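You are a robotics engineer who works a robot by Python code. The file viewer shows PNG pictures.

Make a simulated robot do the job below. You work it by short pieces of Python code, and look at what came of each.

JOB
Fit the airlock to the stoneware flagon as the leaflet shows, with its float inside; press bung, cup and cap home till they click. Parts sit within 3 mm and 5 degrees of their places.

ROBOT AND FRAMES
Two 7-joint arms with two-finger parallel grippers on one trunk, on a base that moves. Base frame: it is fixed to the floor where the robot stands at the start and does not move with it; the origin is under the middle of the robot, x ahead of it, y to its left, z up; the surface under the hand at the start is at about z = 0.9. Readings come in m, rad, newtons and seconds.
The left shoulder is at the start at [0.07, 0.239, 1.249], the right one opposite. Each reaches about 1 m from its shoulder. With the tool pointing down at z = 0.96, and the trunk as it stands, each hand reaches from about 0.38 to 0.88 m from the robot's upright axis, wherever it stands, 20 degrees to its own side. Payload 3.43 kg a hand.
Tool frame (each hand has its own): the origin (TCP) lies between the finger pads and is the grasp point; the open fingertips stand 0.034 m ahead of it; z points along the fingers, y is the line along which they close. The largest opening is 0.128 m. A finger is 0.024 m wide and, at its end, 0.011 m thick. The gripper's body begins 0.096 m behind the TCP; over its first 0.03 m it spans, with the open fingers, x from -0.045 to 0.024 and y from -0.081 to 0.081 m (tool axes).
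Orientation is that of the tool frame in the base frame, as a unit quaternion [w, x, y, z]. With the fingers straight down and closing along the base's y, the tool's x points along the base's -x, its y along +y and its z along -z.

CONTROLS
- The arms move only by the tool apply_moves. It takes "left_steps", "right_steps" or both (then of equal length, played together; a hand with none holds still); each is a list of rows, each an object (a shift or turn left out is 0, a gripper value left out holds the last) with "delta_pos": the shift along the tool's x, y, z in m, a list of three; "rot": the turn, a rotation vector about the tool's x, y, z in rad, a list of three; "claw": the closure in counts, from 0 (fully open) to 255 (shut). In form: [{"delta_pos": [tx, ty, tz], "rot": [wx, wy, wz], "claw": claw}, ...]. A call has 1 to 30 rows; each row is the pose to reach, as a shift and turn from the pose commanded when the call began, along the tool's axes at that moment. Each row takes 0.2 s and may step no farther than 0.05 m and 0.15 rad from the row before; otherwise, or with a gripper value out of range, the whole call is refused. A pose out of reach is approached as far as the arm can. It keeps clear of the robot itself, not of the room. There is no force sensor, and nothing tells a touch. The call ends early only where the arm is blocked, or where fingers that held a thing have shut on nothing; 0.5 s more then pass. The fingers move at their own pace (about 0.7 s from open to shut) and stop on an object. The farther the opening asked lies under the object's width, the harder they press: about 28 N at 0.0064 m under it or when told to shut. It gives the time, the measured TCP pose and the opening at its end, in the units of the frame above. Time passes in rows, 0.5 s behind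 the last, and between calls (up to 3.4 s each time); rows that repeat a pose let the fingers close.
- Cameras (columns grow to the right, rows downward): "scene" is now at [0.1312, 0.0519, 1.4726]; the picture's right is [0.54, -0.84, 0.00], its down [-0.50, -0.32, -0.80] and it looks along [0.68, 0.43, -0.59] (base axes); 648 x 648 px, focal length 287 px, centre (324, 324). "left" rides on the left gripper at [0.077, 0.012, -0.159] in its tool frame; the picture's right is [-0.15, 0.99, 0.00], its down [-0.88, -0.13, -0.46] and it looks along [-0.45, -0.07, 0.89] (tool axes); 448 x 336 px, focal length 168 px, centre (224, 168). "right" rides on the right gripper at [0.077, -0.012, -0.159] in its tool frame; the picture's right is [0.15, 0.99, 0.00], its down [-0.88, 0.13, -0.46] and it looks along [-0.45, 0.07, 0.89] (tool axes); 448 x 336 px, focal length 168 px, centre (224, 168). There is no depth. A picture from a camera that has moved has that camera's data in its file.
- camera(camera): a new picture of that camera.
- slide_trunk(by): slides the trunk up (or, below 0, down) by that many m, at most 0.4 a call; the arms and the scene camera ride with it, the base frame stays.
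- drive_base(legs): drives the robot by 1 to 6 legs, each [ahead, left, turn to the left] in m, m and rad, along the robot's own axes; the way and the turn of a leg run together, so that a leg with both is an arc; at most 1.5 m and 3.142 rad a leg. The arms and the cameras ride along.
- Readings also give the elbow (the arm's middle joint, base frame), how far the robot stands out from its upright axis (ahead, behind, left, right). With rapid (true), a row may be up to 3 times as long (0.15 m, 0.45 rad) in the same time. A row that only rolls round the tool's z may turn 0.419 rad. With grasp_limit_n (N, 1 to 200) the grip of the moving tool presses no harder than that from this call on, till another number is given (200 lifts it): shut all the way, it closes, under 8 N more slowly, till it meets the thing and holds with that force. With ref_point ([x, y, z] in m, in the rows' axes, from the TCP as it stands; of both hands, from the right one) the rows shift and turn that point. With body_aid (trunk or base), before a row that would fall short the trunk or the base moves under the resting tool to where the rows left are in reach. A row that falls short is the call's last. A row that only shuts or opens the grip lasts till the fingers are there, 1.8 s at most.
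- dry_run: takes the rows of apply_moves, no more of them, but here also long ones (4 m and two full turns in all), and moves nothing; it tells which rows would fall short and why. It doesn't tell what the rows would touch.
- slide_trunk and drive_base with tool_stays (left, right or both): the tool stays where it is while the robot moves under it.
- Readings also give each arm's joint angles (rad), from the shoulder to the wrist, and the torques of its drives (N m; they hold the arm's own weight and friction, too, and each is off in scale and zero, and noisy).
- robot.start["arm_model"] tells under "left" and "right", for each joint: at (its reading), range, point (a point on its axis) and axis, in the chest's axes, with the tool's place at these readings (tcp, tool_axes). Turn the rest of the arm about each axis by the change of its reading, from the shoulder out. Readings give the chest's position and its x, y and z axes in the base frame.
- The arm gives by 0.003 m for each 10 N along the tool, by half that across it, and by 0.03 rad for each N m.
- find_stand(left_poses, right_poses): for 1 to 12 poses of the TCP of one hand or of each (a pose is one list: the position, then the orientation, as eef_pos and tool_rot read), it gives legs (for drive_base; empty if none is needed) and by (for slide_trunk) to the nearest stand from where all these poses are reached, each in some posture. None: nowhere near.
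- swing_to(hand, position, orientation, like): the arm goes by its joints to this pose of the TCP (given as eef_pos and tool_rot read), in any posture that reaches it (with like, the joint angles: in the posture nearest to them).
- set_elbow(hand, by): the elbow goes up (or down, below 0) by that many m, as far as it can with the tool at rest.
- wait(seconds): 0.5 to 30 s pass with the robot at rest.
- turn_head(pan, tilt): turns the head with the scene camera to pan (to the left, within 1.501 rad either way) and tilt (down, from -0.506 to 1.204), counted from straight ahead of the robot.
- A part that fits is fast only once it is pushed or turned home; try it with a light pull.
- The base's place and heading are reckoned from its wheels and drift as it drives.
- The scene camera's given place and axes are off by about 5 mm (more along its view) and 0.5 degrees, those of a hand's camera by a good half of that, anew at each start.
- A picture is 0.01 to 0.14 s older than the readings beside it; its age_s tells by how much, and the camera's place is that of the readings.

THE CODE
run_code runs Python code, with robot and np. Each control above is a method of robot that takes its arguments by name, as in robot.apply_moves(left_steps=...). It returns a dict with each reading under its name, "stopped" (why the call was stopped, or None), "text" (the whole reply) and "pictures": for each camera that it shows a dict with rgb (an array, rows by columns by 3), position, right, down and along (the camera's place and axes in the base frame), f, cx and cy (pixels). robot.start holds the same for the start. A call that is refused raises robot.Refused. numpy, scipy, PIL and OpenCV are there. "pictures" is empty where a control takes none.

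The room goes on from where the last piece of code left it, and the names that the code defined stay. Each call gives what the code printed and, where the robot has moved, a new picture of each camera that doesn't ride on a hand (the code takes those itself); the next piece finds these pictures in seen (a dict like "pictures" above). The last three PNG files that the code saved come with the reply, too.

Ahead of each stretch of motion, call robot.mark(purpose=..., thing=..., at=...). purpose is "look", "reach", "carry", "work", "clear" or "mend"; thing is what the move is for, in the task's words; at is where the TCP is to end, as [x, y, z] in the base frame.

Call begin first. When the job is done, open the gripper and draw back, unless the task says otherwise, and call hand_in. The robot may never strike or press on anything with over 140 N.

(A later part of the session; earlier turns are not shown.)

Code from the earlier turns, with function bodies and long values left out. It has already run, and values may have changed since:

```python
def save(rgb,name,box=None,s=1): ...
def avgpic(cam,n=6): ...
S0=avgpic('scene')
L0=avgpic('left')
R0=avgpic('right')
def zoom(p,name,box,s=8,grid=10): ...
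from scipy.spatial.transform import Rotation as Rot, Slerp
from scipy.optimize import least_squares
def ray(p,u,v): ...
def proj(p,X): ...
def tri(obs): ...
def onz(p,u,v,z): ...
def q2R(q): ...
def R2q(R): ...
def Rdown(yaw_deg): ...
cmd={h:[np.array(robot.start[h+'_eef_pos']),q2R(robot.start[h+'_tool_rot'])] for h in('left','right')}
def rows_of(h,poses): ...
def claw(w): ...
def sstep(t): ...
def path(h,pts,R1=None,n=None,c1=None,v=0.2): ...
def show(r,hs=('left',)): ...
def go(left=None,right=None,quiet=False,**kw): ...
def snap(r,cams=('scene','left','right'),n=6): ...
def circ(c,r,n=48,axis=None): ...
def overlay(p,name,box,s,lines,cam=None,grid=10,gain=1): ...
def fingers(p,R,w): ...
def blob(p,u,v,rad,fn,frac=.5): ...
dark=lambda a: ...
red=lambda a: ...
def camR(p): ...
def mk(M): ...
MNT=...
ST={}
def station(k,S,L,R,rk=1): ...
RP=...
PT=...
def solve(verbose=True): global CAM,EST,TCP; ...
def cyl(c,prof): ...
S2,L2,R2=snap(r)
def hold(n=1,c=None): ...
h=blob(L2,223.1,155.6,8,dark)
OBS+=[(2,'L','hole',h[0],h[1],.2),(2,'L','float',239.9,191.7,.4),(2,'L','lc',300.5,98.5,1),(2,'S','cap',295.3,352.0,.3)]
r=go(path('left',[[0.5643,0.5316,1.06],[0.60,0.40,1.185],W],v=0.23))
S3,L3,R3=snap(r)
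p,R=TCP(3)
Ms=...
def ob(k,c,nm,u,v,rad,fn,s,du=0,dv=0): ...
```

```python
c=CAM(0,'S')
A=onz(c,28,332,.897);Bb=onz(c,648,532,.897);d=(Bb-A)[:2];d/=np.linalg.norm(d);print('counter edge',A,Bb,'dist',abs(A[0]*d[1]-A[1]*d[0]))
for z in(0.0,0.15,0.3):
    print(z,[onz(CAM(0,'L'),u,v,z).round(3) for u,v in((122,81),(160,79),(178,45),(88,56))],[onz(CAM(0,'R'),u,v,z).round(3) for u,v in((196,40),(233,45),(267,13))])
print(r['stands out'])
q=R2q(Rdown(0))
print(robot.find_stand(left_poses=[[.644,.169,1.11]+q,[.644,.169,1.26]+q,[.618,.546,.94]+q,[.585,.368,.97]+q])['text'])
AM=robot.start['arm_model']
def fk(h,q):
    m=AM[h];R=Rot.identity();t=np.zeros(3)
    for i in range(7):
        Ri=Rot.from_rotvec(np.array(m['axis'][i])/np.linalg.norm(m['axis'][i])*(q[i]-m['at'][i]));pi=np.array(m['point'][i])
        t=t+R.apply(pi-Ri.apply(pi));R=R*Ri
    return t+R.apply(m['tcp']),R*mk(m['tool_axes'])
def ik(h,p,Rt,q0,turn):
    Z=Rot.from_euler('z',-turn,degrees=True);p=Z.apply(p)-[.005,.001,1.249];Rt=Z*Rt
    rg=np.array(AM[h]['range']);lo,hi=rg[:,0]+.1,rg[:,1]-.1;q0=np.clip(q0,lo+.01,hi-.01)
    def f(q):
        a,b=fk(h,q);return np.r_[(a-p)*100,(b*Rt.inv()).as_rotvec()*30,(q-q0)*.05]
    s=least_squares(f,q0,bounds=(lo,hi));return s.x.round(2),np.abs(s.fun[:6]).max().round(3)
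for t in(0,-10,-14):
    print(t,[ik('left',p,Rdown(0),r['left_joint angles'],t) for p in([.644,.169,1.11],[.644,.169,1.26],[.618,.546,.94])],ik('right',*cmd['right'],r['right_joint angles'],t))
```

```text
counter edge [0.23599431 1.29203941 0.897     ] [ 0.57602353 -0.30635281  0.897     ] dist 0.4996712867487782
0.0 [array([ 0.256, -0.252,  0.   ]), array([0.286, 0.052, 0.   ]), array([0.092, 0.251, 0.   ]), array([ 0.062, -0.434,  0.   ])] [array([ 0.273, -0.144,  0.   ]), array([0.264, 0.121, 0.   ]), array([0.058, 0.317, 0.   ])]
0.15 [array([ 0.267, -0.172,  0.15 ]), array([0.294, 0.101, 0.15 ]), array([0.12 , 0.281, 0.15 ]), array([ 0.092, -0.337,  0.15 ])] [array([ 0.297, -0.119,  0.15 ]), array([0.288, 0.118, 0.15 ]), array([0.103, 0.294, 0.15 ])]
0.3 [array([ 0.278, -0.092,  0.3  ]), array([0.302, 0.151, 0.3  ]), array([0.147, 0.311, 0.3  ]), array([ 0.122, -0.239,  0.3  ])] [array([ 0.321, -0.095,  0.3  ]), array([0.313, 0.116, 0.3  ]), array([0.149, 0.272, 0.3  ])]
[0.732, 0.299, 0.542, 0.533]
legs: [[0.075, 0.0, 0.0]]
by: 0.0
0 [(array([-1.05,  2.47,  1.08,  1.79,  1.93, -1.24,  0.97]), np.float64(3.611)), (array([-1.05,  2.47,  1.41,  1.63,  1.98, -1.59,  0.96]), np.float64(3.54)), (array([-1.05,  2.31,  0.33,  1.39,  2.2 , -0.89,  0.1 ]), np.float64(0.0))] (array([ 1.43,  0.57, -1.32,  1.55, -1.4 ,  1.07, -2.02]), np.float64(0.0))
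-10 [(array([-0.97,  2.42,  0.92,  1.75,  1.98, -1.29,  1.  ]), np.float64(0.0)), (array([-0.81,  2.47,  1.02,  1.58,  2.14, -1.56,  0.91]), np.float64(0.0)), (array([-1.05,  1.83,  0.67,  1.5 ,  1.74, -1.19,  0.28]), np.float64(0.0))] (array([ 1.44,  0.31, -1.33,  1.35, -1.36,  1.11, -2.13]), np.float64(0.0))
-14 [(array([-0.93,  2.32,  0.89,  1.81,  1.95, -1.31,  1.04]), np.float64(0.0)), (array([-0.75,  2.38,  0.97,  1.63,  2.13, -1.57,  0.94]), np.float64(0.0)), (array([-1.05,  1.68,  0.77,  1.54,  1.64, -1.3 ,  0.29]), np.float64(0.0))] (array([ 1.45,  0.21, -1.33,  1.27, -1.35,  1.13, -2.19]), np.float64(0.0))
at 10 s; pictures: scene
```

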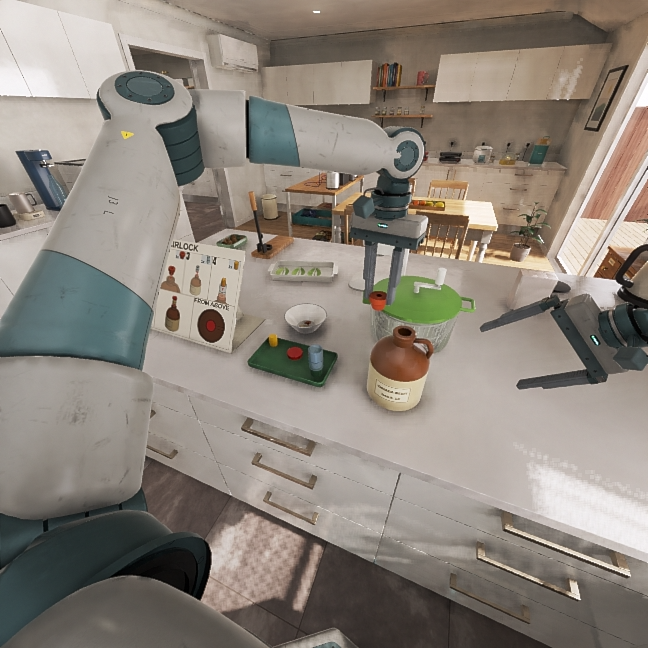

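```python
robot.mark(purpose='carry',thing='bung',at=[0.643,0.169,1.15])
r_before=r
r=robot.drive_base(legs=[[0,0,-0.225]],tool_stays='both');show(r,('left','right'))
S4,L4,R4=snap(r)
print({k:v for k,v in S4.items() if k in('position','right','down','along')})
for z in(1.15,1.11,1.26):
    print(robot.dry_run(left_steps=rows_of('left',path('left',[[.644,.169,z]])))['text'])
zoom(L4,'a.png',(140,105,270,195),9);zoom(R4,'c.png',(300,40,448,130),8)
```

```text
t 12.8 stopped None
left pos [0.6364 0.2348 1.1877] err mm [-1.6 -0.2  2.7] rot err deg [ 0.    0.11 -0.11] w 0.0381
  q [-0.766, 2.246, 0.885, 1.77, 2.028, -1.478, 0.906] tau [23.75, 16.67, 12.0, -3.71, 0.05, -0.16, 0.07]
right pos [ 0.7003 -0.0439  1.0848] err mm [-0.4 -1.7  0.9] rot err deg [-0.02  0.08 -0.01] w 0.1279
  q [1.449, 0.253, -1.312, 1.321, -1.361, 1.127, -2.155] tau [30.67, 1.36, 10.69, 3.65, 0.48, -0.85, 0.2]
  chest [0.0059, 0.0008, 1.2495] base [-0.0023, -0.0009, -0.225]
{'position': array([0.1406, 0.0198, 1.4732]), 'right': array([ 0.3381, -0.9411, -0.0014]), 'down': array([-0.5601, -0.2001, -0.8039]), 'along': array([ 0.7563,  0.2726, -0.5948])}
every row is in reach
every row is in reach
every row is in reach
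at 13 s; pictures: scene, a.png, c.png
```

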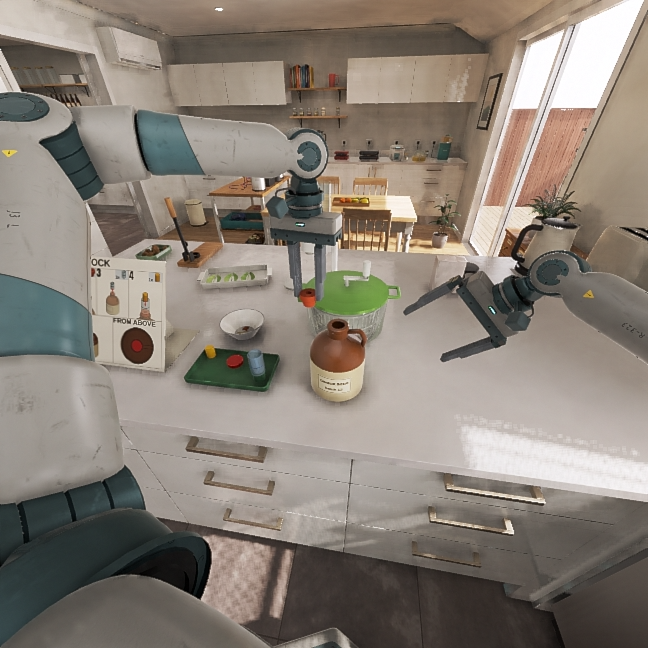

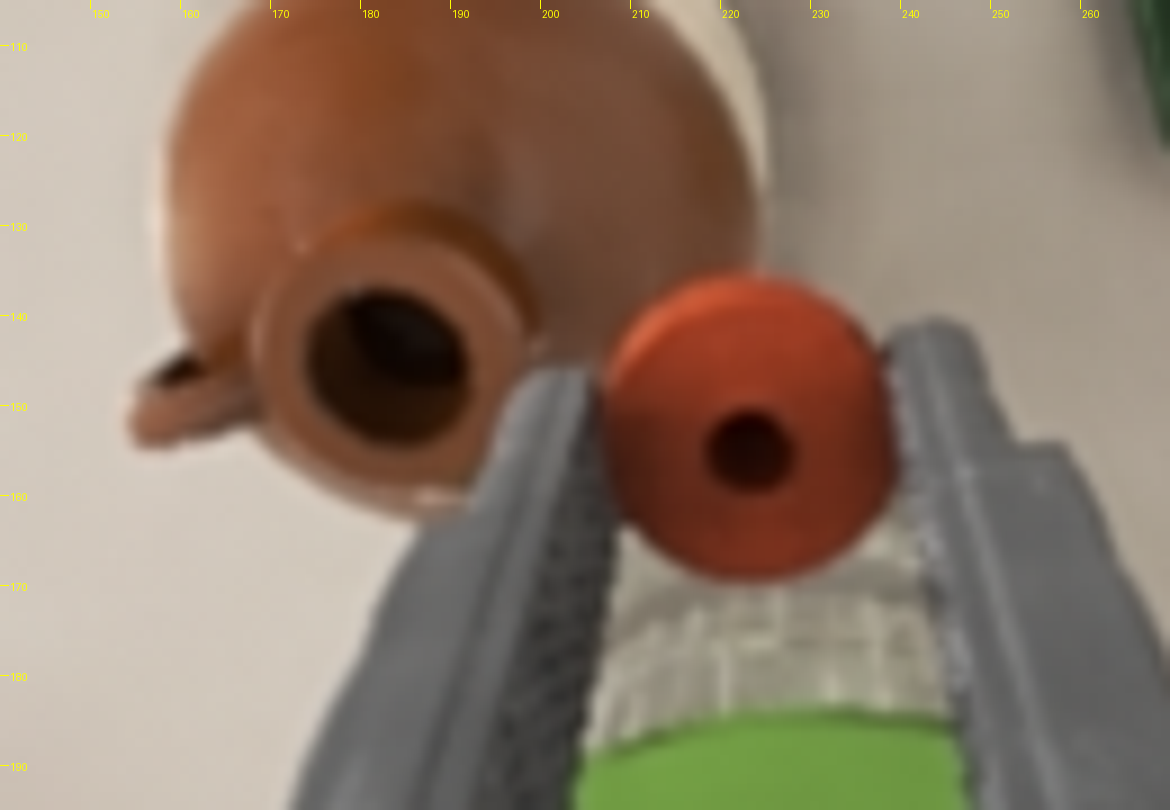

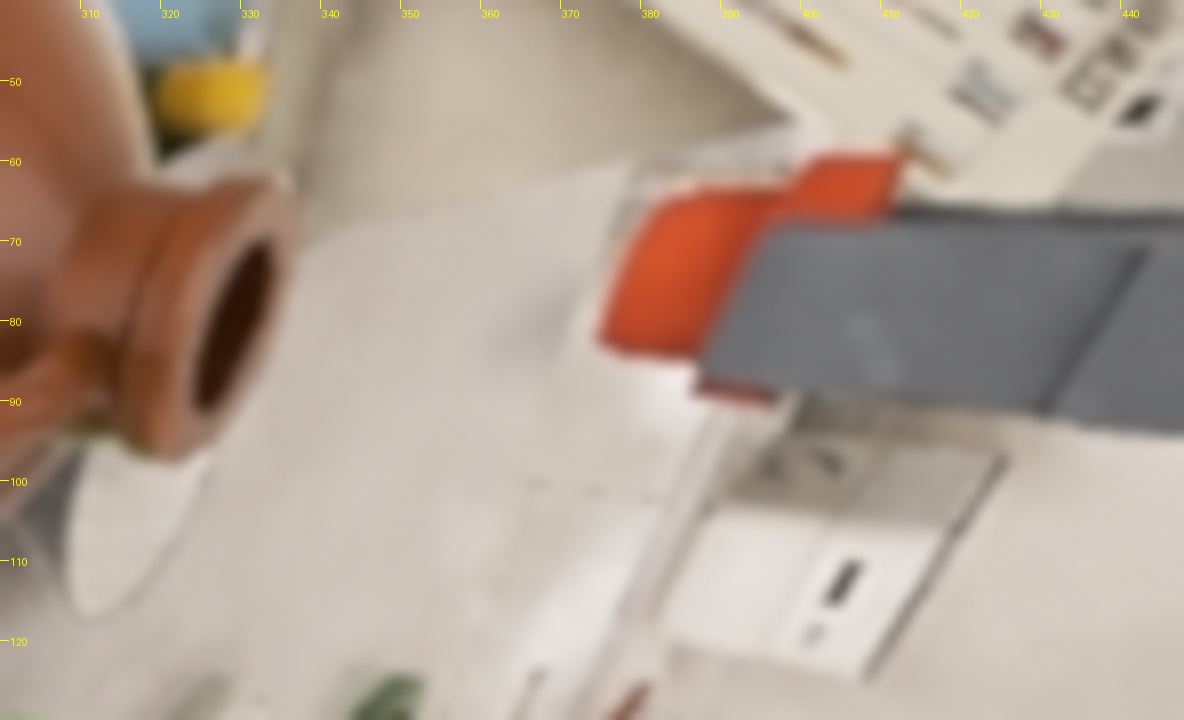

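```python
def solve(verbose=True,last=3):
    keys={};x0=[];sg=[]
    def add(k,v,s):
        keys[k]=slice(len(x0),len(x0)+len(v));x0.extend(v);sg.extend(s)
    d=np.radians
    for k in ST:
        add(('e',k),[0]*6,[ST[k].get('sp',.0005)]*3+[d(.12)]*3)
        add(('s',k),[0]*6,[.0004]*3+[d(.07)]*3)
        add(('r',k),[0]*6,[.0004]*3+[d(.05)]*3)
    for k in RP: add(('rp',k),[0]*6,[.0008]*3+[d(.15)]*3)
    add('ro',[0]*3,[.002]*3);add('ep',[0]*6,[.0015]*3+[d(.1),d(.1),d(.2)]);add('eps',[0]*6,[.002]*3+[d(.2)]*3)
    add('ml',[0]*6,[.002]*3+[d(.25)]*3);add('mr',[0]*6,[.002]*3+[d(.25)]*3);add('ms',[0]*6,[.005]*3+[d(.45)]*3)
    for k,v in PT.items(): add(('p',k),list(v),[1]*3)
    x0=np.array(x0,float);sg=np.array(sg);RS0,RS4=camR(S0),camR(S4);Z=Rot.from_euler('z',-.221);W_=np.array([.638,.235,1.185])
    def tcp(x,k):
        e=x[keys['e',k]];p,R=ST[k]['p'],ST[k]['R']
        if k>=4:
            g=x[keys['ep']];G=Rot.from_rotvec(g[3:]);p=W_+G.apply(p-W_)+g[:3];R=G*R
        return p+e[:3],Rot.from_rotvec(e[3:])*R
    def cam(x,k,c):
        if c=='S':
            e=x[keys['ms']]
            if k>=4: e=np.r_[Z.apply(e[:3]),Z.apply(e[3:])]+x[keys['eps']]
            e=e+x[keys['s',k]];P=S4 if k>=4 else S0;o=P['position']+e[:3];R=Rot.from_rotvec(e[3:])*(RS4 if k>=4 else RS0)
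        else:
            if c=='L': p,Rt=tcp(x,k);m=x[keys['ml']];M=MNT['left'];P=L0
            else:
                rk=ST[k]['rk'];e=x[keys['rp',rk]]+x[keys['r',k]];p=RP[rk][0]+e[:3]+x[keys['ro']];Rt=Rot.from_rotvec(e[3:])*RP[rk][1];m=x[keys['mr']];M=MNT['right'];P=R0
            o=p+Rt.apply(M[0]+m[:3]);R=Rt*Rot.from_rotvec(m[3:])*M[1]
        A=R.as_matrix();return dict(position=o,right=A[:,0],down=A[:,1],along=A[:,2],f=P['f'],cx=P['cx'],cy=P['cy'])
    memo={}
    def dep(k,c):
        ks={'S':['ms','eps',('s',k)],'L':[('e',k),'ep','ml'],'T':[('e',k),'ep'],'R':[('rp',ST[k]['rk']),('r',k),'ro','mr']}[c]
        return np.r_[tuple(np.arange(keys[q].start,keys[q].stop) for q in ks)]
    DEP={(k,c):dep(k,c) for k in ST for c in 'SLRT'}
    def get(x,k,c):
        key=(k,c,x[DEP[k,c]].tobytes())
        if key not in memo:
            if c=='T': p,R=tcp(x,k);memo[key]=(p,R.as_matrix())
            else: memo[key]=cam(x,k,c)
        return memo[key]
    def res(x):
        out=[]
        for k,c,nm,u,v,s in OBS:
            X=x[keys['p',nm]] if isinstance(nm,str) else np.array(nm)
            if not isinstance(nm,str) or nm.startswith('T_'): p,R=get(x,k,'T');X=p+R@X
            C=get(x,k,c);dd=X-C['position'];z=dd@C['along']
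            out+=[(C['cx']+C['f']*(dd@C['right'])/z-u)/s,(C['cy']+C['f']*(dd@C['down'])/z-v)/s]
        return np.r_[out,(x-x0)/sg]
    s=least_squares(res,x0,x_scale=np.minimum(sg,.003),loss='soft_l1',f_scale=2,max_nfev=25);x=s.x
    sd=np.sqrt(np.diag(np.linalg.inv(s.jac.T@s.jac)));rr=res(x)
    global CAM,EST,TCP,TOCMD
    CAM=lambda k,c:cam(x,k,c);TCP=lambda k:tcp(x,k);EST={k:x[keys['p',k]] for k in PT}
    g=x[keys['ep']];TOCMD=lambda X:W_+Rot.from_rotvec(g[3:]).inv().apply(np.array(X)-g[:3]-W_)
    if verbose:
        for k in PT: print(k,x[keys['p',k]].round(4),'+-',(sd[keys['p',k]]*1000).round(1),'' if k.startswith('T_') else ('cmd',TOCMD(EST[k]).round(4)))
        for k in['ml','ep']+[('e',k) for k in list(ST)[-last:]]: print(k,(x[keys[k]][:3]*1000).round(1),np.degrees(x[keys[k]][3:]).round(2))
        for i,o in enumerate(OBS):
            if np.abs(rr[2*i:2*i+2]).max()>2: print('  res',o,(rr[2*i:2*i+2]*o[5]).round(2))
RP[2]=RP[1]
def station(k,S,L,R,rk=2): ST[k]=dict(p=cmd['left'][0].copy(),R=cmd['left'][1],S=S,L=L,Rp=R,rk=rk)
def auto(k,c,nm,rad,fn,s,du=0,dv=0):
    X=EST[nm]
    if nm.startswith('T_'): p,R=TCP(k);X=p+R.apply(X)
    u,v=proj(CAM(k,c),X);ob(k,c,nm,u,v,rad,fn,s,du,dv);print('     pred',round(u,2),round(v,2))
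station(4,S4,L4,R4);solve(False)
auto(4,'L','mouth',12,dark,.2);auto(4,'S','mouth',8,dark,.2,0,-.05);auto(4,'R','mouth',13,dark,.3,.1,-.1)
auto(4,'L','T_bung',8,dark,.2);auto(4,'S','T_bung',3.5,dark,.3);auto(4,'S','dot',9,red,.2);auto(4,'S','cap',11,red,.3,-.1,-.95)
OBS.append((4,'R','T_bung',405.3,74.9,.6))
solve()
M=TOCMD(EST['mouth']);tb=EST['T_bung']
T=[M[0]+tb[0],M[1]-tb[1],1.149]
robot.mark(purpose='carry',thing='bung',at=T)
r=go(path('left',[[T[0],T[1]+.005,1.18],T],n=6))
S5,L5,R5=snap(r);station(5,S5,L5,R5);solve(False)
p,R=TCP(5)
Ms=cyl(p+R.apply(tb),[(0,.02),(0,.005),(-.012,.02),(-.031,.0125)])+cyl(EST['mouth'],[(0,.0143),(0,.024)])
overlay(L5,'a.png',(170,105,270,195),10,Ms,CAM(5,'L'))
overlay(S5,'b.png',(310,285,370,345),16,Ms,CAM(5,'S'))
overlay(R5,'c.png',(300,45,400,120),12,Ms,CAM(5,'R'))
```

```text
4 L mouth [183.19, 145.84, 17.33]
     pred 183.48 145.41
4 S mouth [338.36, 325.01, 9.74]
     pred 337.67 324.99
4 R mouth [329.12, 80.77, 11.59]
     pred 329.19 80.71
4 L T_bung [223.27, 155.29, 9.1]
     pred 223.47 155.17
4 S T_bung [309.13, 292.66, 3.46]
     pred 308.18 292.77
4 S dot [136.97, 345.91, 10.4]
     pred 136.7 346.24
4 S cap [235.0, 361.25, 14.72]
     pred 234.7 360.58
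hole [0.5643 0.5313 0.9315] +- [0.7 0.5 1.2] ('cmd', array([0.5648, 0.5311, 0.9316]))
cap [0.6131 0.4618 0.9117] +- [1.2 1.1 1.7] ('cmd', array([0.6136, 0.4615, 0.9119]))
float [0.6177 0.5461 0.9322] +- [1.  0.7 1.4] ('cmd', array([0.6182, 0.5458, 0.9323]))
cup [0.5857 0.3687 0.986 ] +- [1.  0.9 1.4] ('cmd', array([0.5861, 0.3685, 0.9861]))
mouth [0.6432 0.1688 1.0853] +- [0.7 0.7 1.3] ('cmd', array([0.6436, 0.1686, 1.0855]))
dot [0.5354 0.7179 0.957 ] +- [1.  1.3 1.6] ('cmd', array([0.5359, 0.7177, 0.9571]))
lc [0.5191 0.6305 0.9002] +- [1.  1.4 2.4] ('cmd', array([0.5196, 0.6303, 0.9003]))
T_bung [0.0002 0.0001 0.0249] +- [0.6 0.4 1.3] 
ml [0.1 0.4 0.7] [ 0.1  -0.35 -0.21]
ep [-0.4  0.2 -0.2] [ 0.02 -0.    0.01]
('e', 2) [0.  0.1 0. ] [ 0.01 -0.   -0.  ]
('e', 3) [-0.1 -0.1  0. ] [-0.06 -0.02  0.01]
('e', 4) [-0.  0. -0.] [ 0.02 -0.    0.  ]
t 14.5 stopped None
left pos [0.6419 0.1688 1.1509] err mm [-1.9  0.3  1.9] rot err deg [ 0.    0.11 -0.11] w 0.0381
  q [-0.85, 2.374, 0.883, 1.782, 2.035, -1.349, 1.007] tau [26.14, 10.98, 11.77, -3.9, -0.06, 0.14, 0.21]
  chest [0.0059, 0.0006, 1.2495] base [-0.0023, -0.0009, -0.225]
at 15 s; pictures: scene, a.png, b.png, c.png
```

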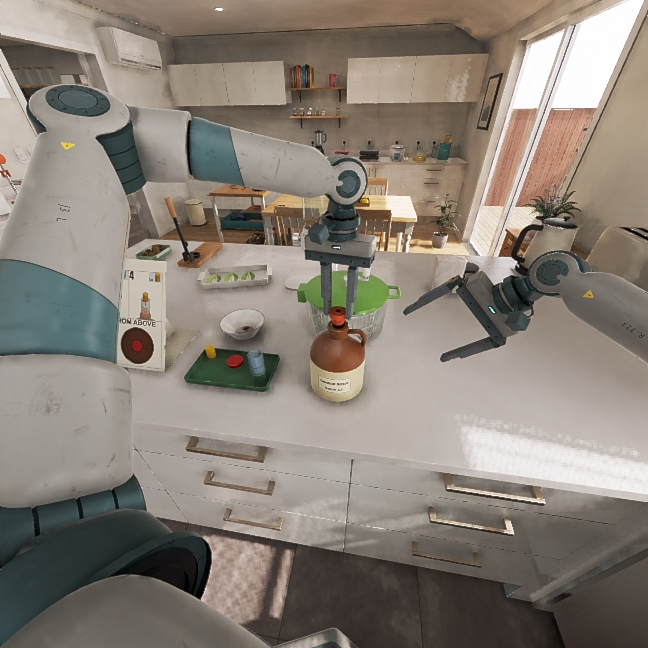

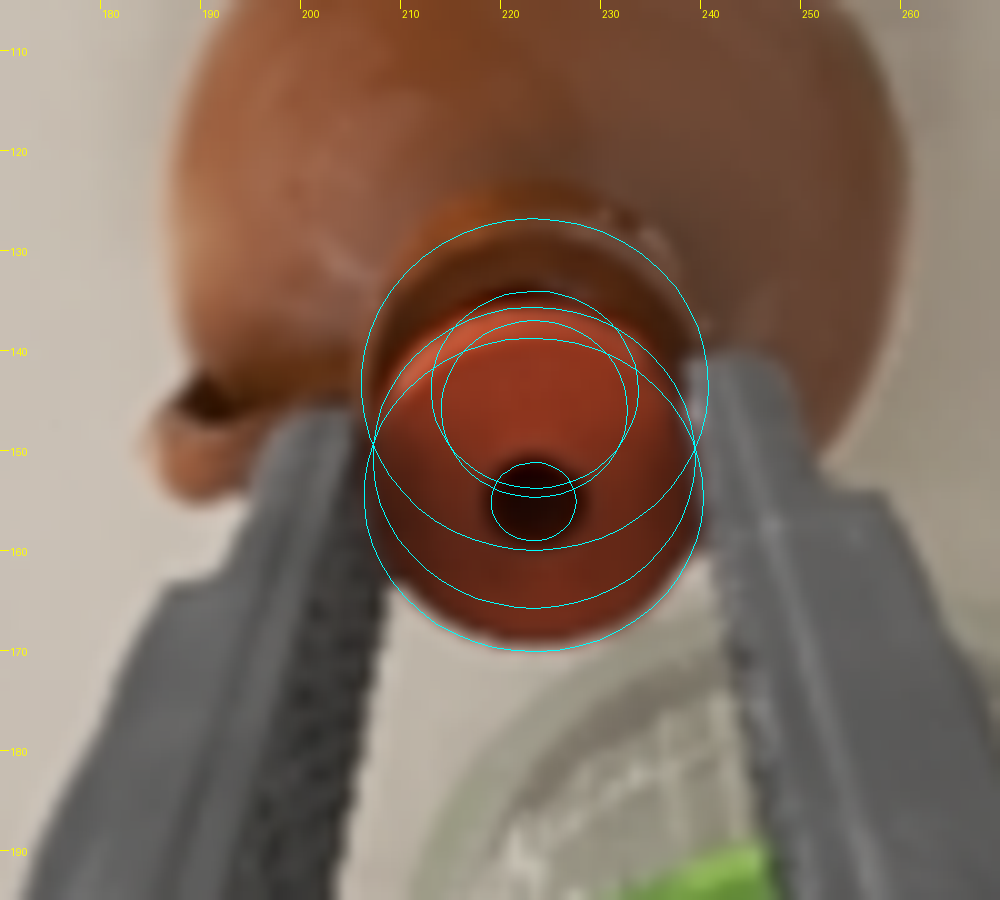

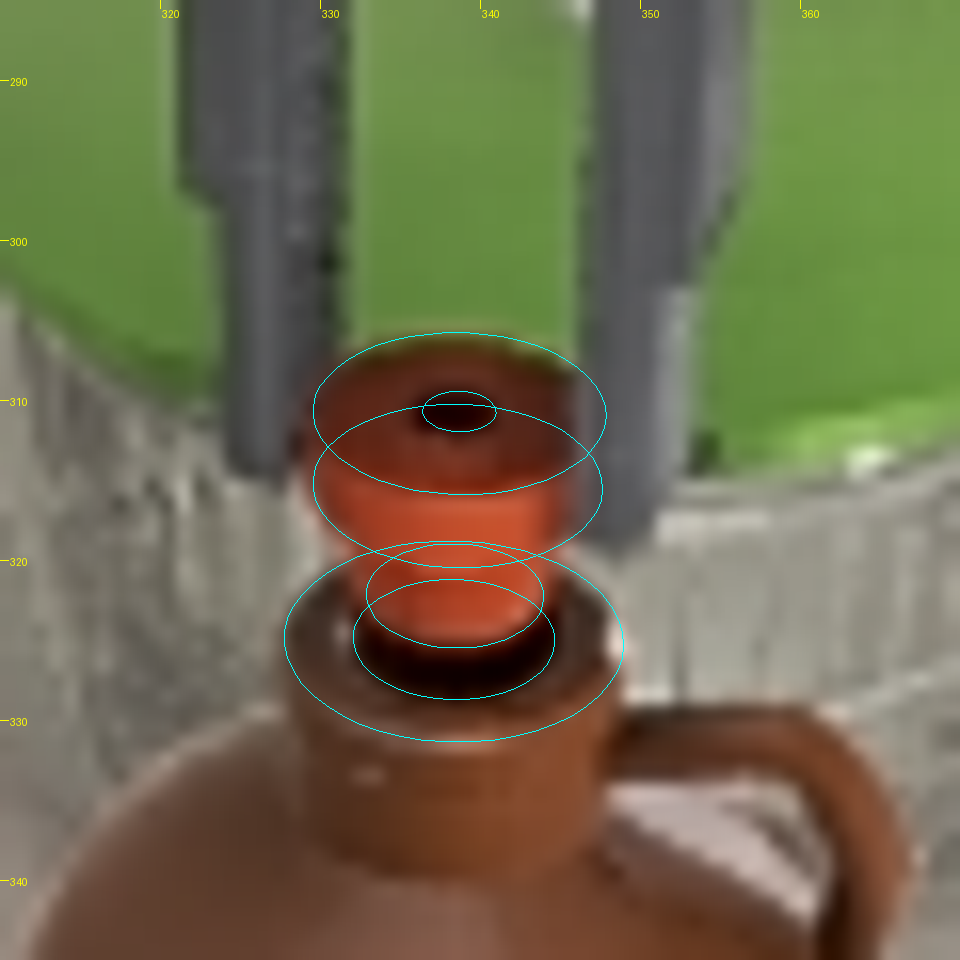

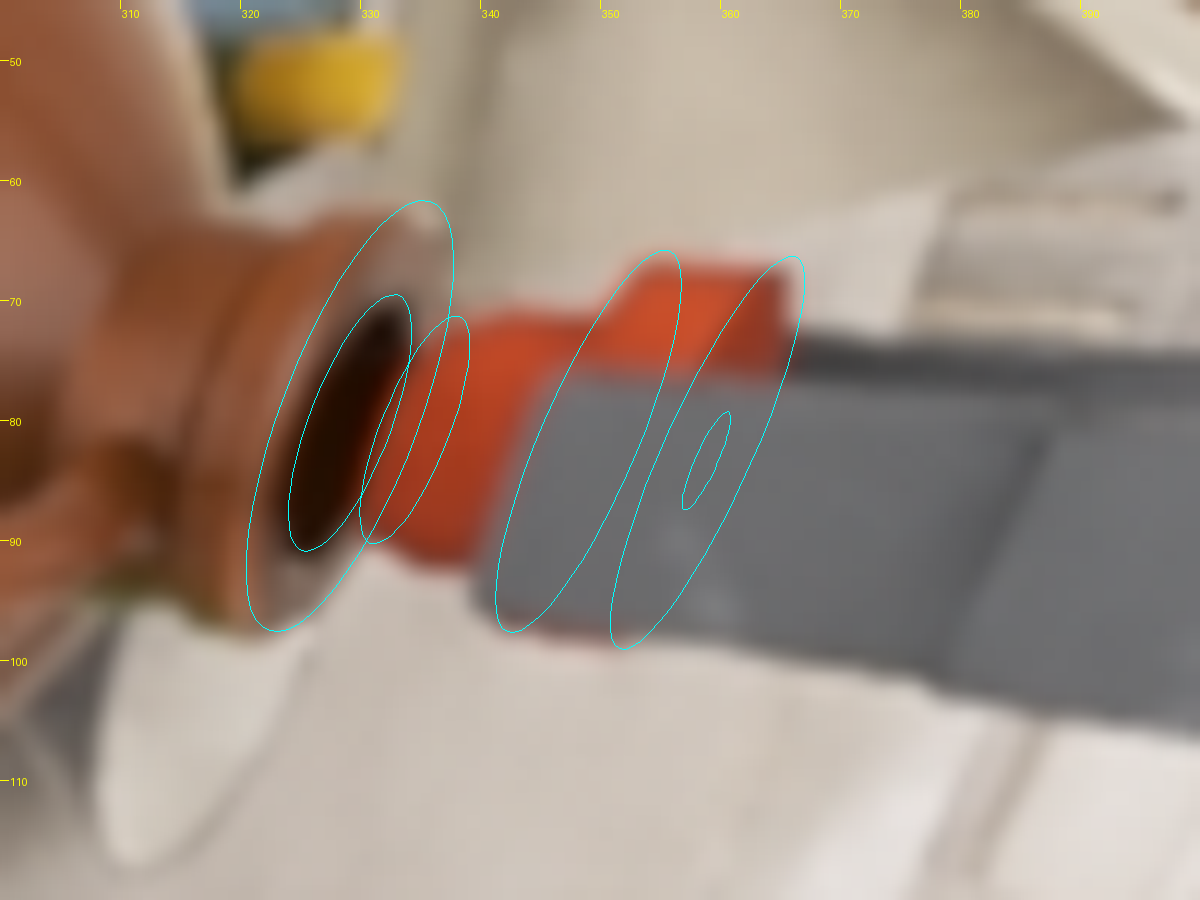

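```python
def jac(h,q):
    p,R=fk(h,q);J=[]
    for i in range(7):
        qq=np.array(q,float);qq[i]+=1e-5;a,b=fk(h,qq);J.append(np.r_[(a-p),(b*R.inv()).as_rotvec()]/1e-5)
    return np.array(J).T
def force(r,ref):
    J=jac('left',r['left_joint angles'])[:3];dt=np.array(r['left_joint torques'])-ref['left_joint torques']
    w=np.array([1,1,1.5,1.5,5,5,5]);F=np.linalg.lstsq(J.T*w[:,None],-dt*w,rcond=None)[0]
    print('  ext force ~',Rot.from_euler('z',-.225).apply(F).round(1))
r5=r
robot.mark(purpose='work',thing='bung',at=[T[0],T[1],1.119])
r=go(path('left',[[T[0],T[1],1.119]],n=7));force(r,r5)
S6,L6,R6=snap(r)
Ms=cyl(EST['mouth'],[(0,.024),(0,.02),(.012,.02),(.012,.005)])
overlay(L6,'a.png',(170,105,270,195),10,Ms[:0],CAM(5,'L'))
overlay(S6,'b.png',(310,285,370,345),16,Ms,CAM(5,'S'))
overlay(R6,'c.png',(300,45,400,120),12,Ms,CAM(5,'R'))
```

```text
t 16.3 stopped None
left pos [0.6426 0.1671 1.1243] err mm [-1.2 -1.4  5.3] rot err deg [-0.11 -0.11 -0.11] w 0.0381
  q [-0.888, 2.368, 0.876, 1.803, 1.997, -1.309, 1.028] tau [19.2, 12.02, 8.15, -1.72, 0.58, 0.04, 0.17]
  chest [0.006, -0.0004, 1.2488] base [-0.0022, -0.0009, -0.225]
  ext force ~ [ 2.3  1.2 12.2]
at 16 s; pictures: scene, a.png, b.png, c.png
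```

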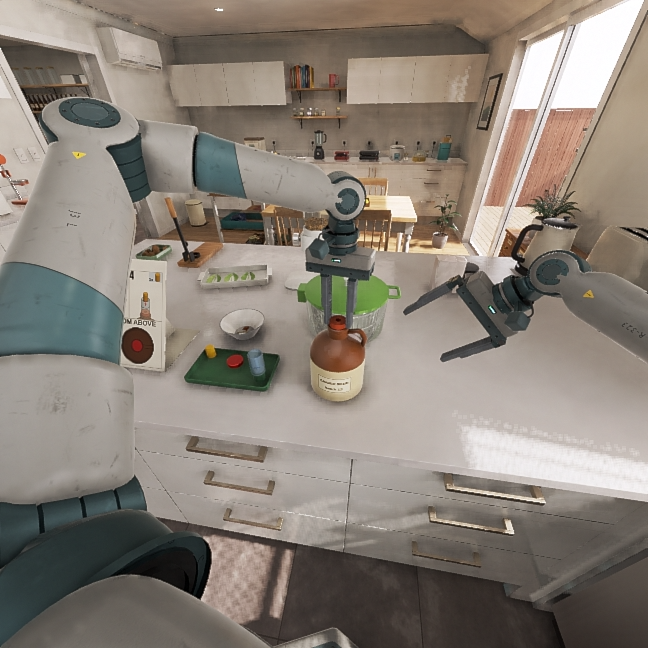

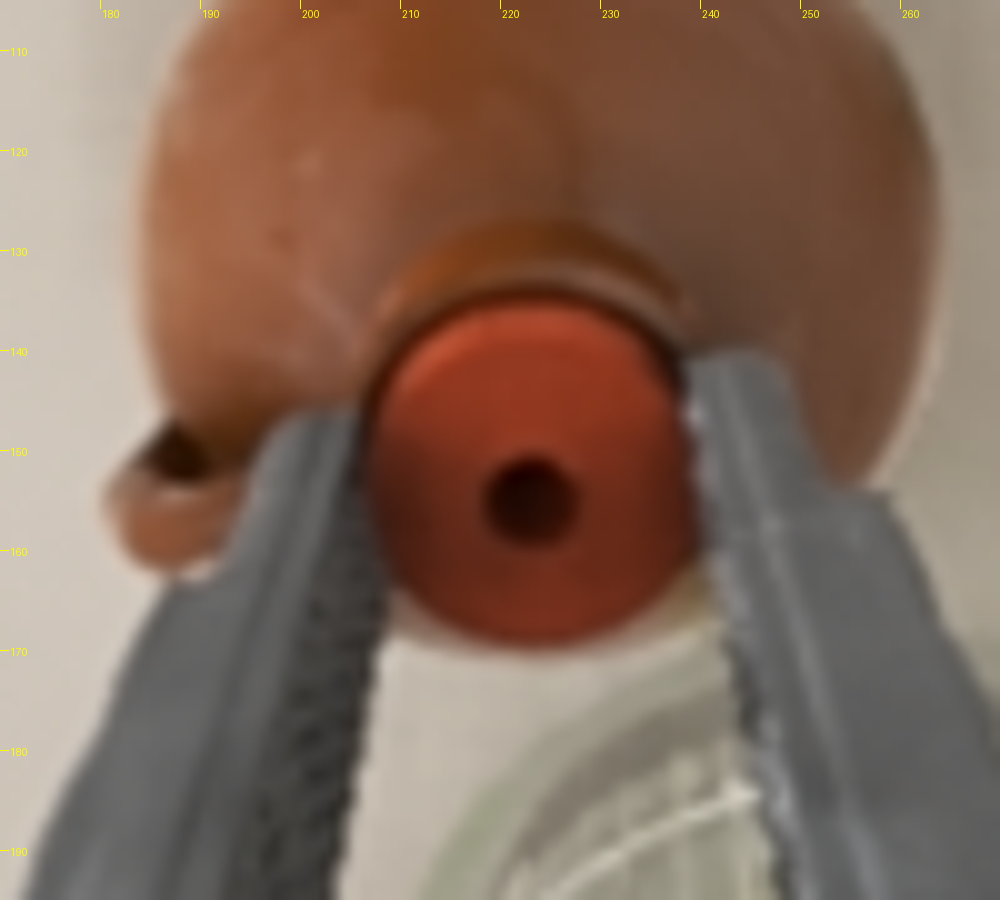

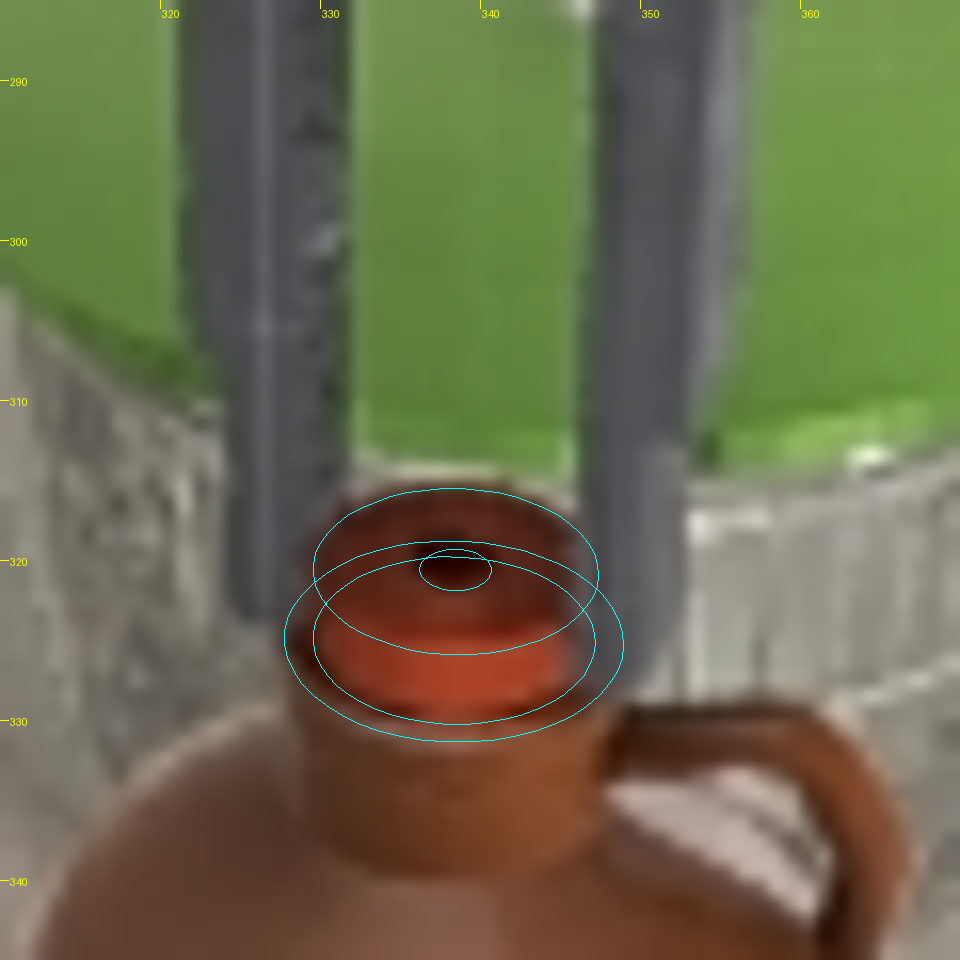

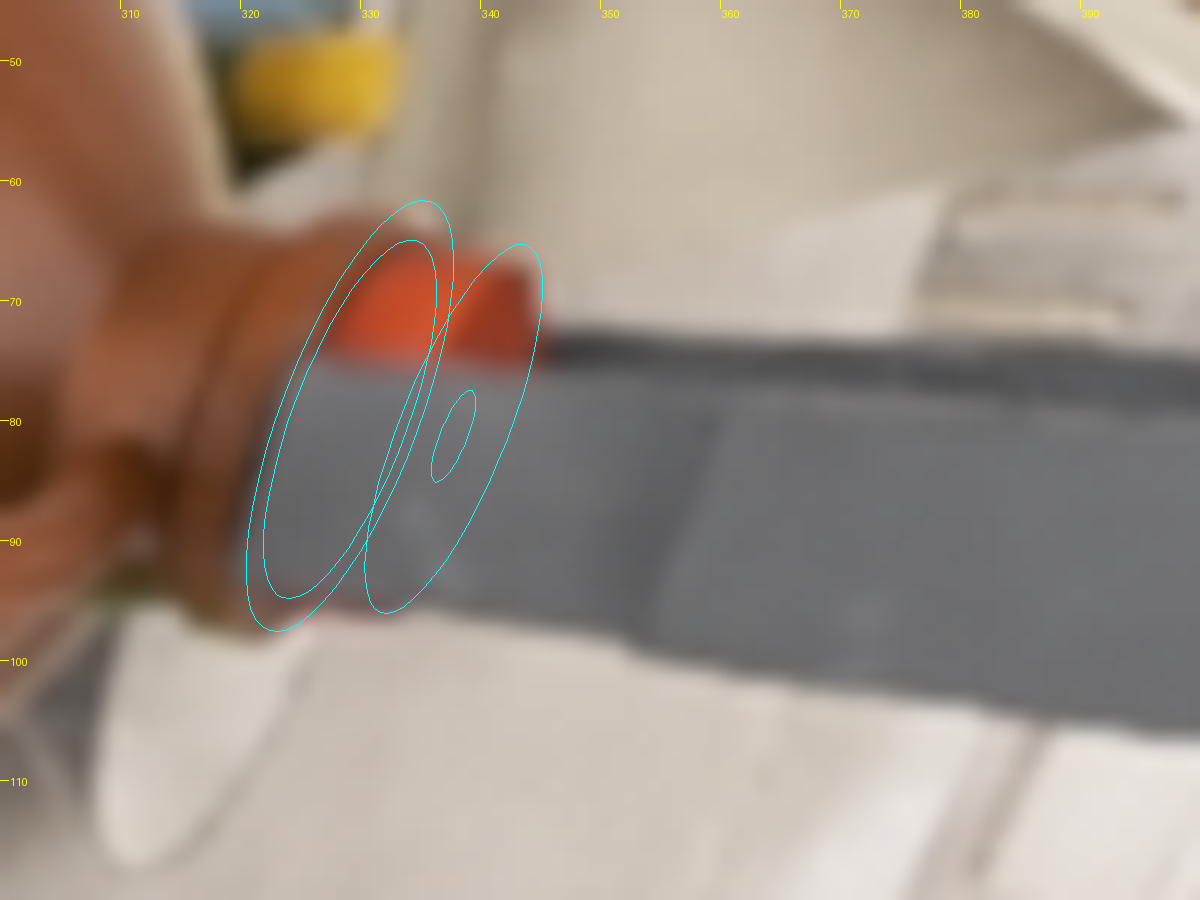

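```python
robot.mark(purpose='work',thing='bung',at=[T[0],T[1],1.114])
r=go(path('left',[[T[0],T[1],1.114]],n=3));force(r,r5)
S7,L7,R7=snap(r)
print(blob(L6,223.3,155,8,dark),blob(L7,223.3,155,8,dark),blob(S6,338.3,320,3.5,dark),blob(S7,338.3,320,3.5,dark))
overlay(S7,'b.png',(310,285,370,345),16,Ms,CAM(5,'S'))
overlay(R7,'c.png',(300,45,400,120),12,Ms,CAM(5,'R'))
```

```text
t 17.1 stopped None
left pos [0.6425 0.1671 1.1242] err mm [-1.3 -1.4 10.2] rot err deg [-0.11 -0.11 -0.11] w 0.0381
  q [-0.89, 2.37, 0.876, 1.801, 1.995, -1.306, 1.025] tau [13.11, 11.25, 4.41, -0.42, 0.58, 1.09, 0.15]
  chest [0.0054, 0.0005, 1.2493] base [-0.0023, -0.0009, -0.223]
  ext force ~ [-0.3  4.5 25.9]
(np.float64(222.96), np.float64(155.32), np.float64(8.65)) (np.float64(222.95), np.float64(155.34), np.float64(8.62)) (np.float64(338.19), np.float64(319.95), np.float64(3.62)) (np.float64(338.51), np.float64(319.91), np.float64(3.57))
at 17 s; pictures: scene, b.png, c.png
```

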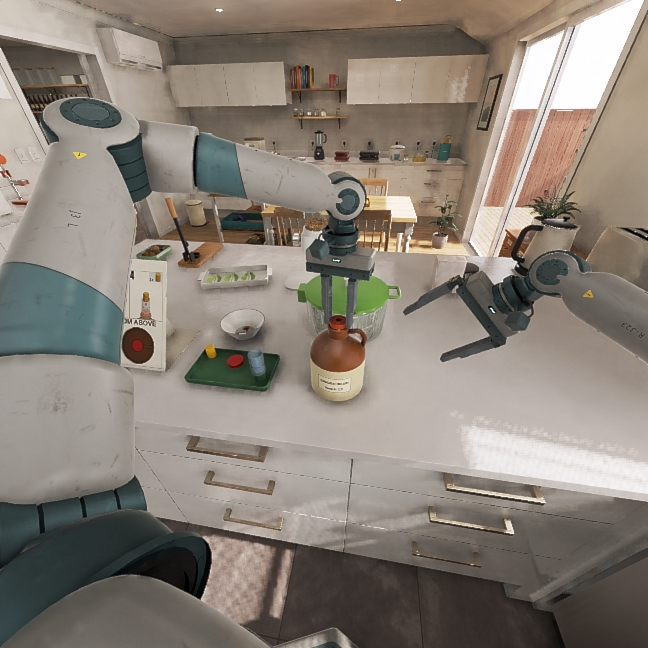

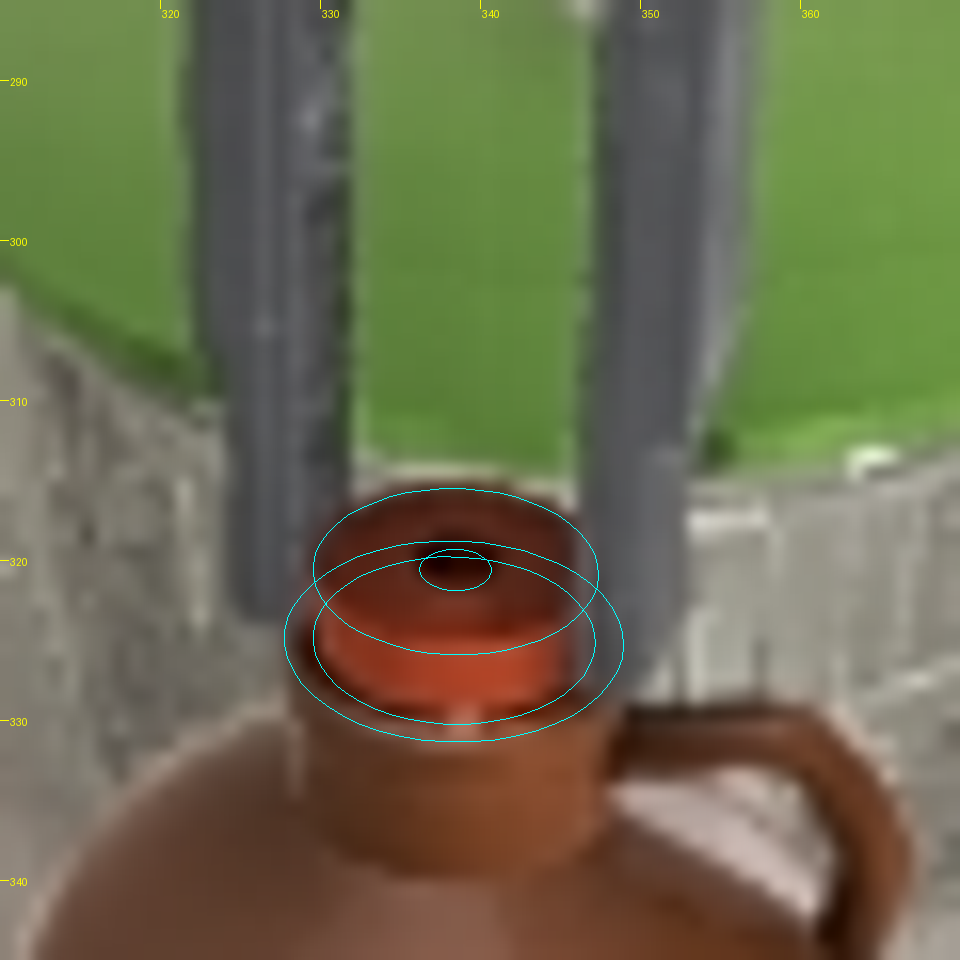

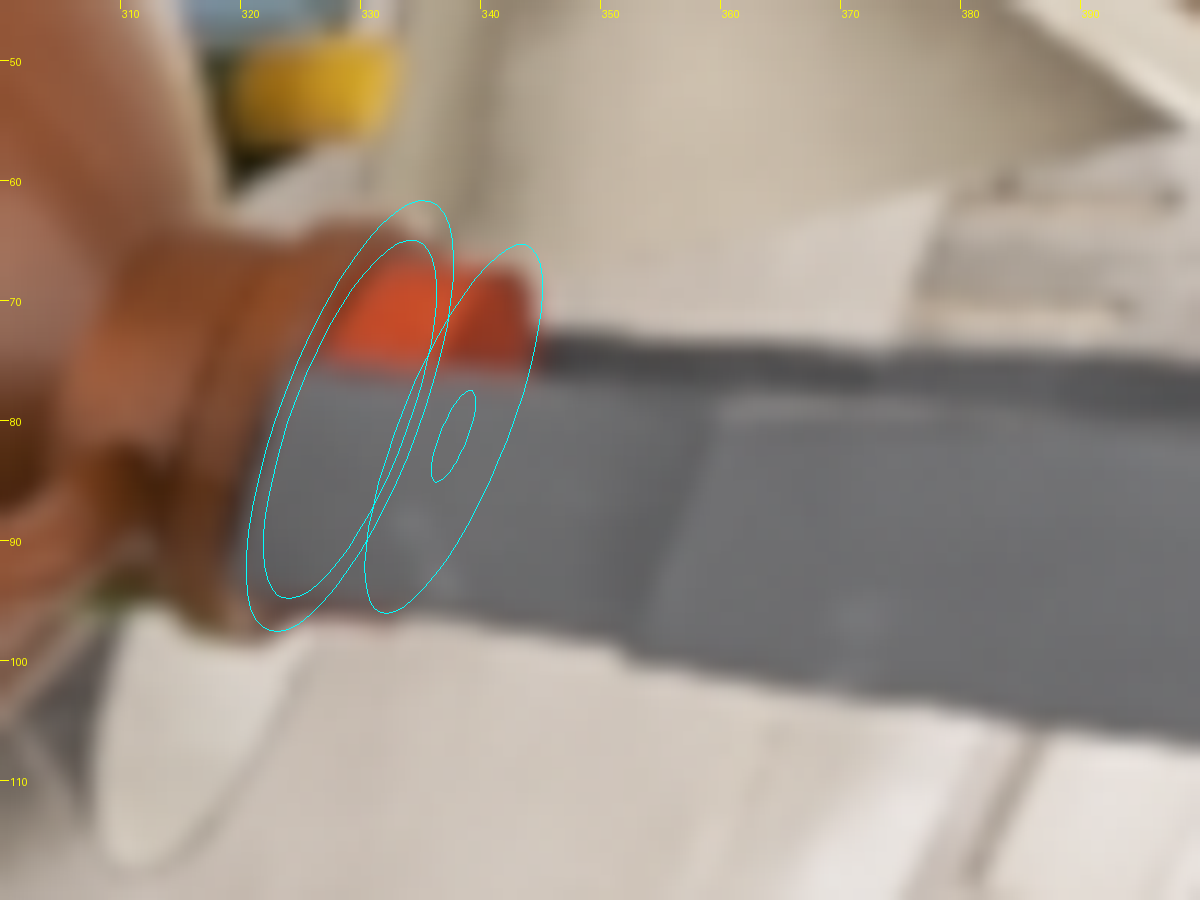

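```python
robot.mark(purpose='work',thing='bung (light pull)',at=[T[0],T[1],1.1245])
r=go(path('left',[[T[0],T[1],1.1245]],n=3));force(r,r5)
S8,L8,R8=snap(r)
def shift(A,B,box):
    x0,y0,x1,y1=box;yy,xx=np.mgrid[y0:y1,x0:x1].astype(np.float32)
    from scipy.ndimage import map_coordinates,gaussian_filter
    a=gaussian_filter(A['rgb'],(.7,.7,0))[y0:y1,x0:x1];b=gaussian_filter(B['rgb'],(.7,.7,0))
    def f(t):
        w=np.stack([map_coordinates(b[...,c],[yy+t[1],xx+t[0]],order=1) for c in range(3)],-1)
        return (((w-w.mean((0,1)))/w.std())-((a-a.mean((0,1)))/a.std())).ravel()
    return least_squares(f,[.01,.01],diff_step=None,jac='3-point').x.round(2)
print('flagon',shift(R7,R8,(280,40,320,110)),'bung top',shift(R7,R8,(338,63,352,76)),'L flagon',shift(L7,L8,(175,100,200,145)))
overlay(R8,'c.png',(300,45,400,120),12,Ms,CAM(5,'R'))
```

```text
t 17.9 stopped None
left pos [0.6427 0.1677 1.1246] err mm [-1.1 -0.8  0.1] rot err deg [ 0.    0.   -0.11] w 0.038
  q [-0.885, 2.368, 0.874, 1.805, 2.0, -1.307, 1.025] tau [27.24, 10.34, 12.2, -3.69, 0.11, -0.15, 0.31]
  chest [0.0062, 0.0008, 1.2495] base [-0.0023, -0.0009, -0.225]
  ext force ~ [ 1.3 -0.8 -2.3]
flagon [ 0.78 -0.78] bung top [ 1.14 -1.17] L flagon [0.   0.32]
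at 18 s; pictures: scene, c.png
```

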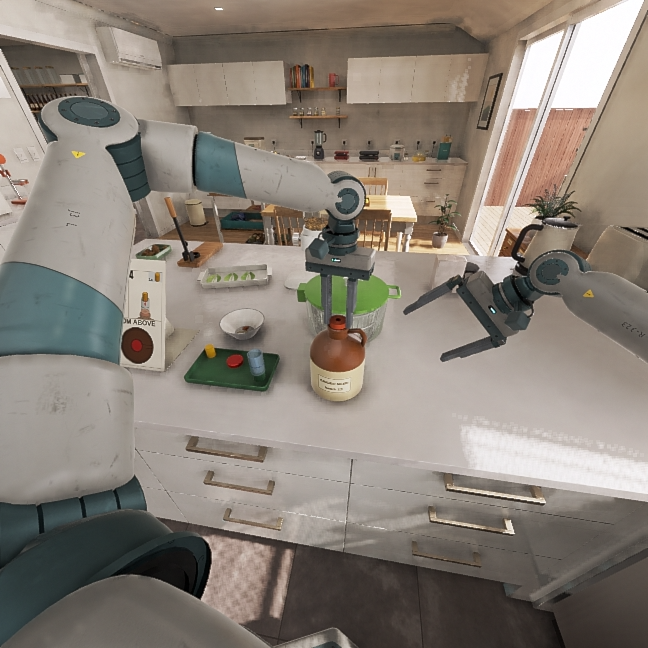

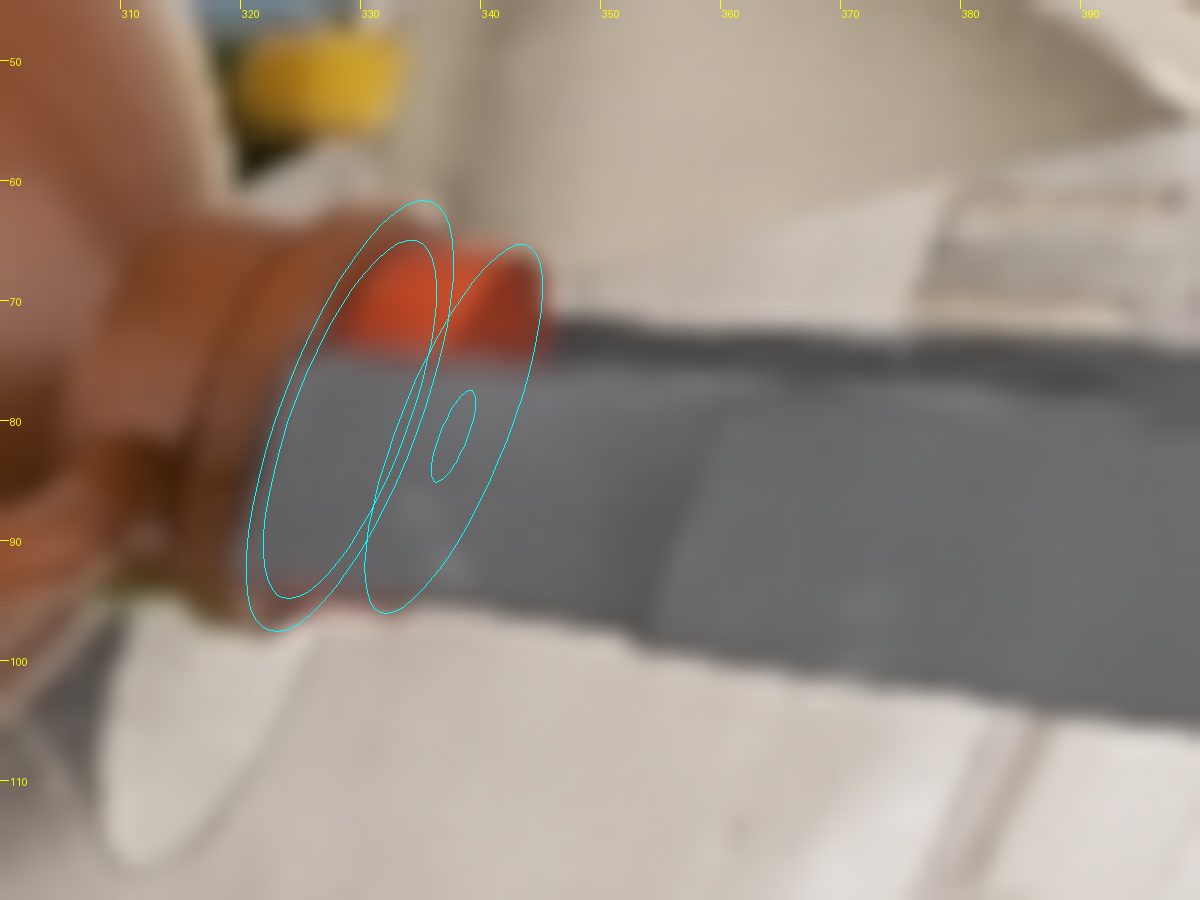

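```python
r=go(path('left',[[T[0],T[1],1.126]],n=2));force(r,r5)
S9,L9,R9=snap(r)
print('bg',shift(R8,R9,(225,120,275,200)),'flagon',shift(R8,R9,(215,28,290,115)),'neck',shift(R8,R9,(300,60,320,100)),'bung top',shift(R8,R9,(338,63,352,76)),'L flagon',shift(L8,L9,(175,100,200,145)))
overlay(R9,'c.png',(300,45,400,120),12,Ms,CAM(5,'R'))
```

```text
t 18.5 stopped None
left pos [0.6427 0.1677 1.1246] err mm [-1.1 -0.8 -1.4] rot err deg [ 0.    0.   -0.11] w 0.038
  q [-0.883, 2.367, 0.873, 1.808, 2.0, -1.307, 1.026] tau [32.31, 10.4, 15.28, -4.75, 0.09, -0.53, 0.26]
  chest [0.0071, 0.0006, 1.2484] base [-0.0023, -0.0009, -0.225]
  ext force ~ [  2.3  -2.  -12.6]
bg [-0.04 -0.07] flagon [-0.04 -0.1 ] neck [-0.11 -0.05] bung top [-0.08 -0.04] L flagon [0.04 0.04]
at 19 s; pictures: scene, c.png
```

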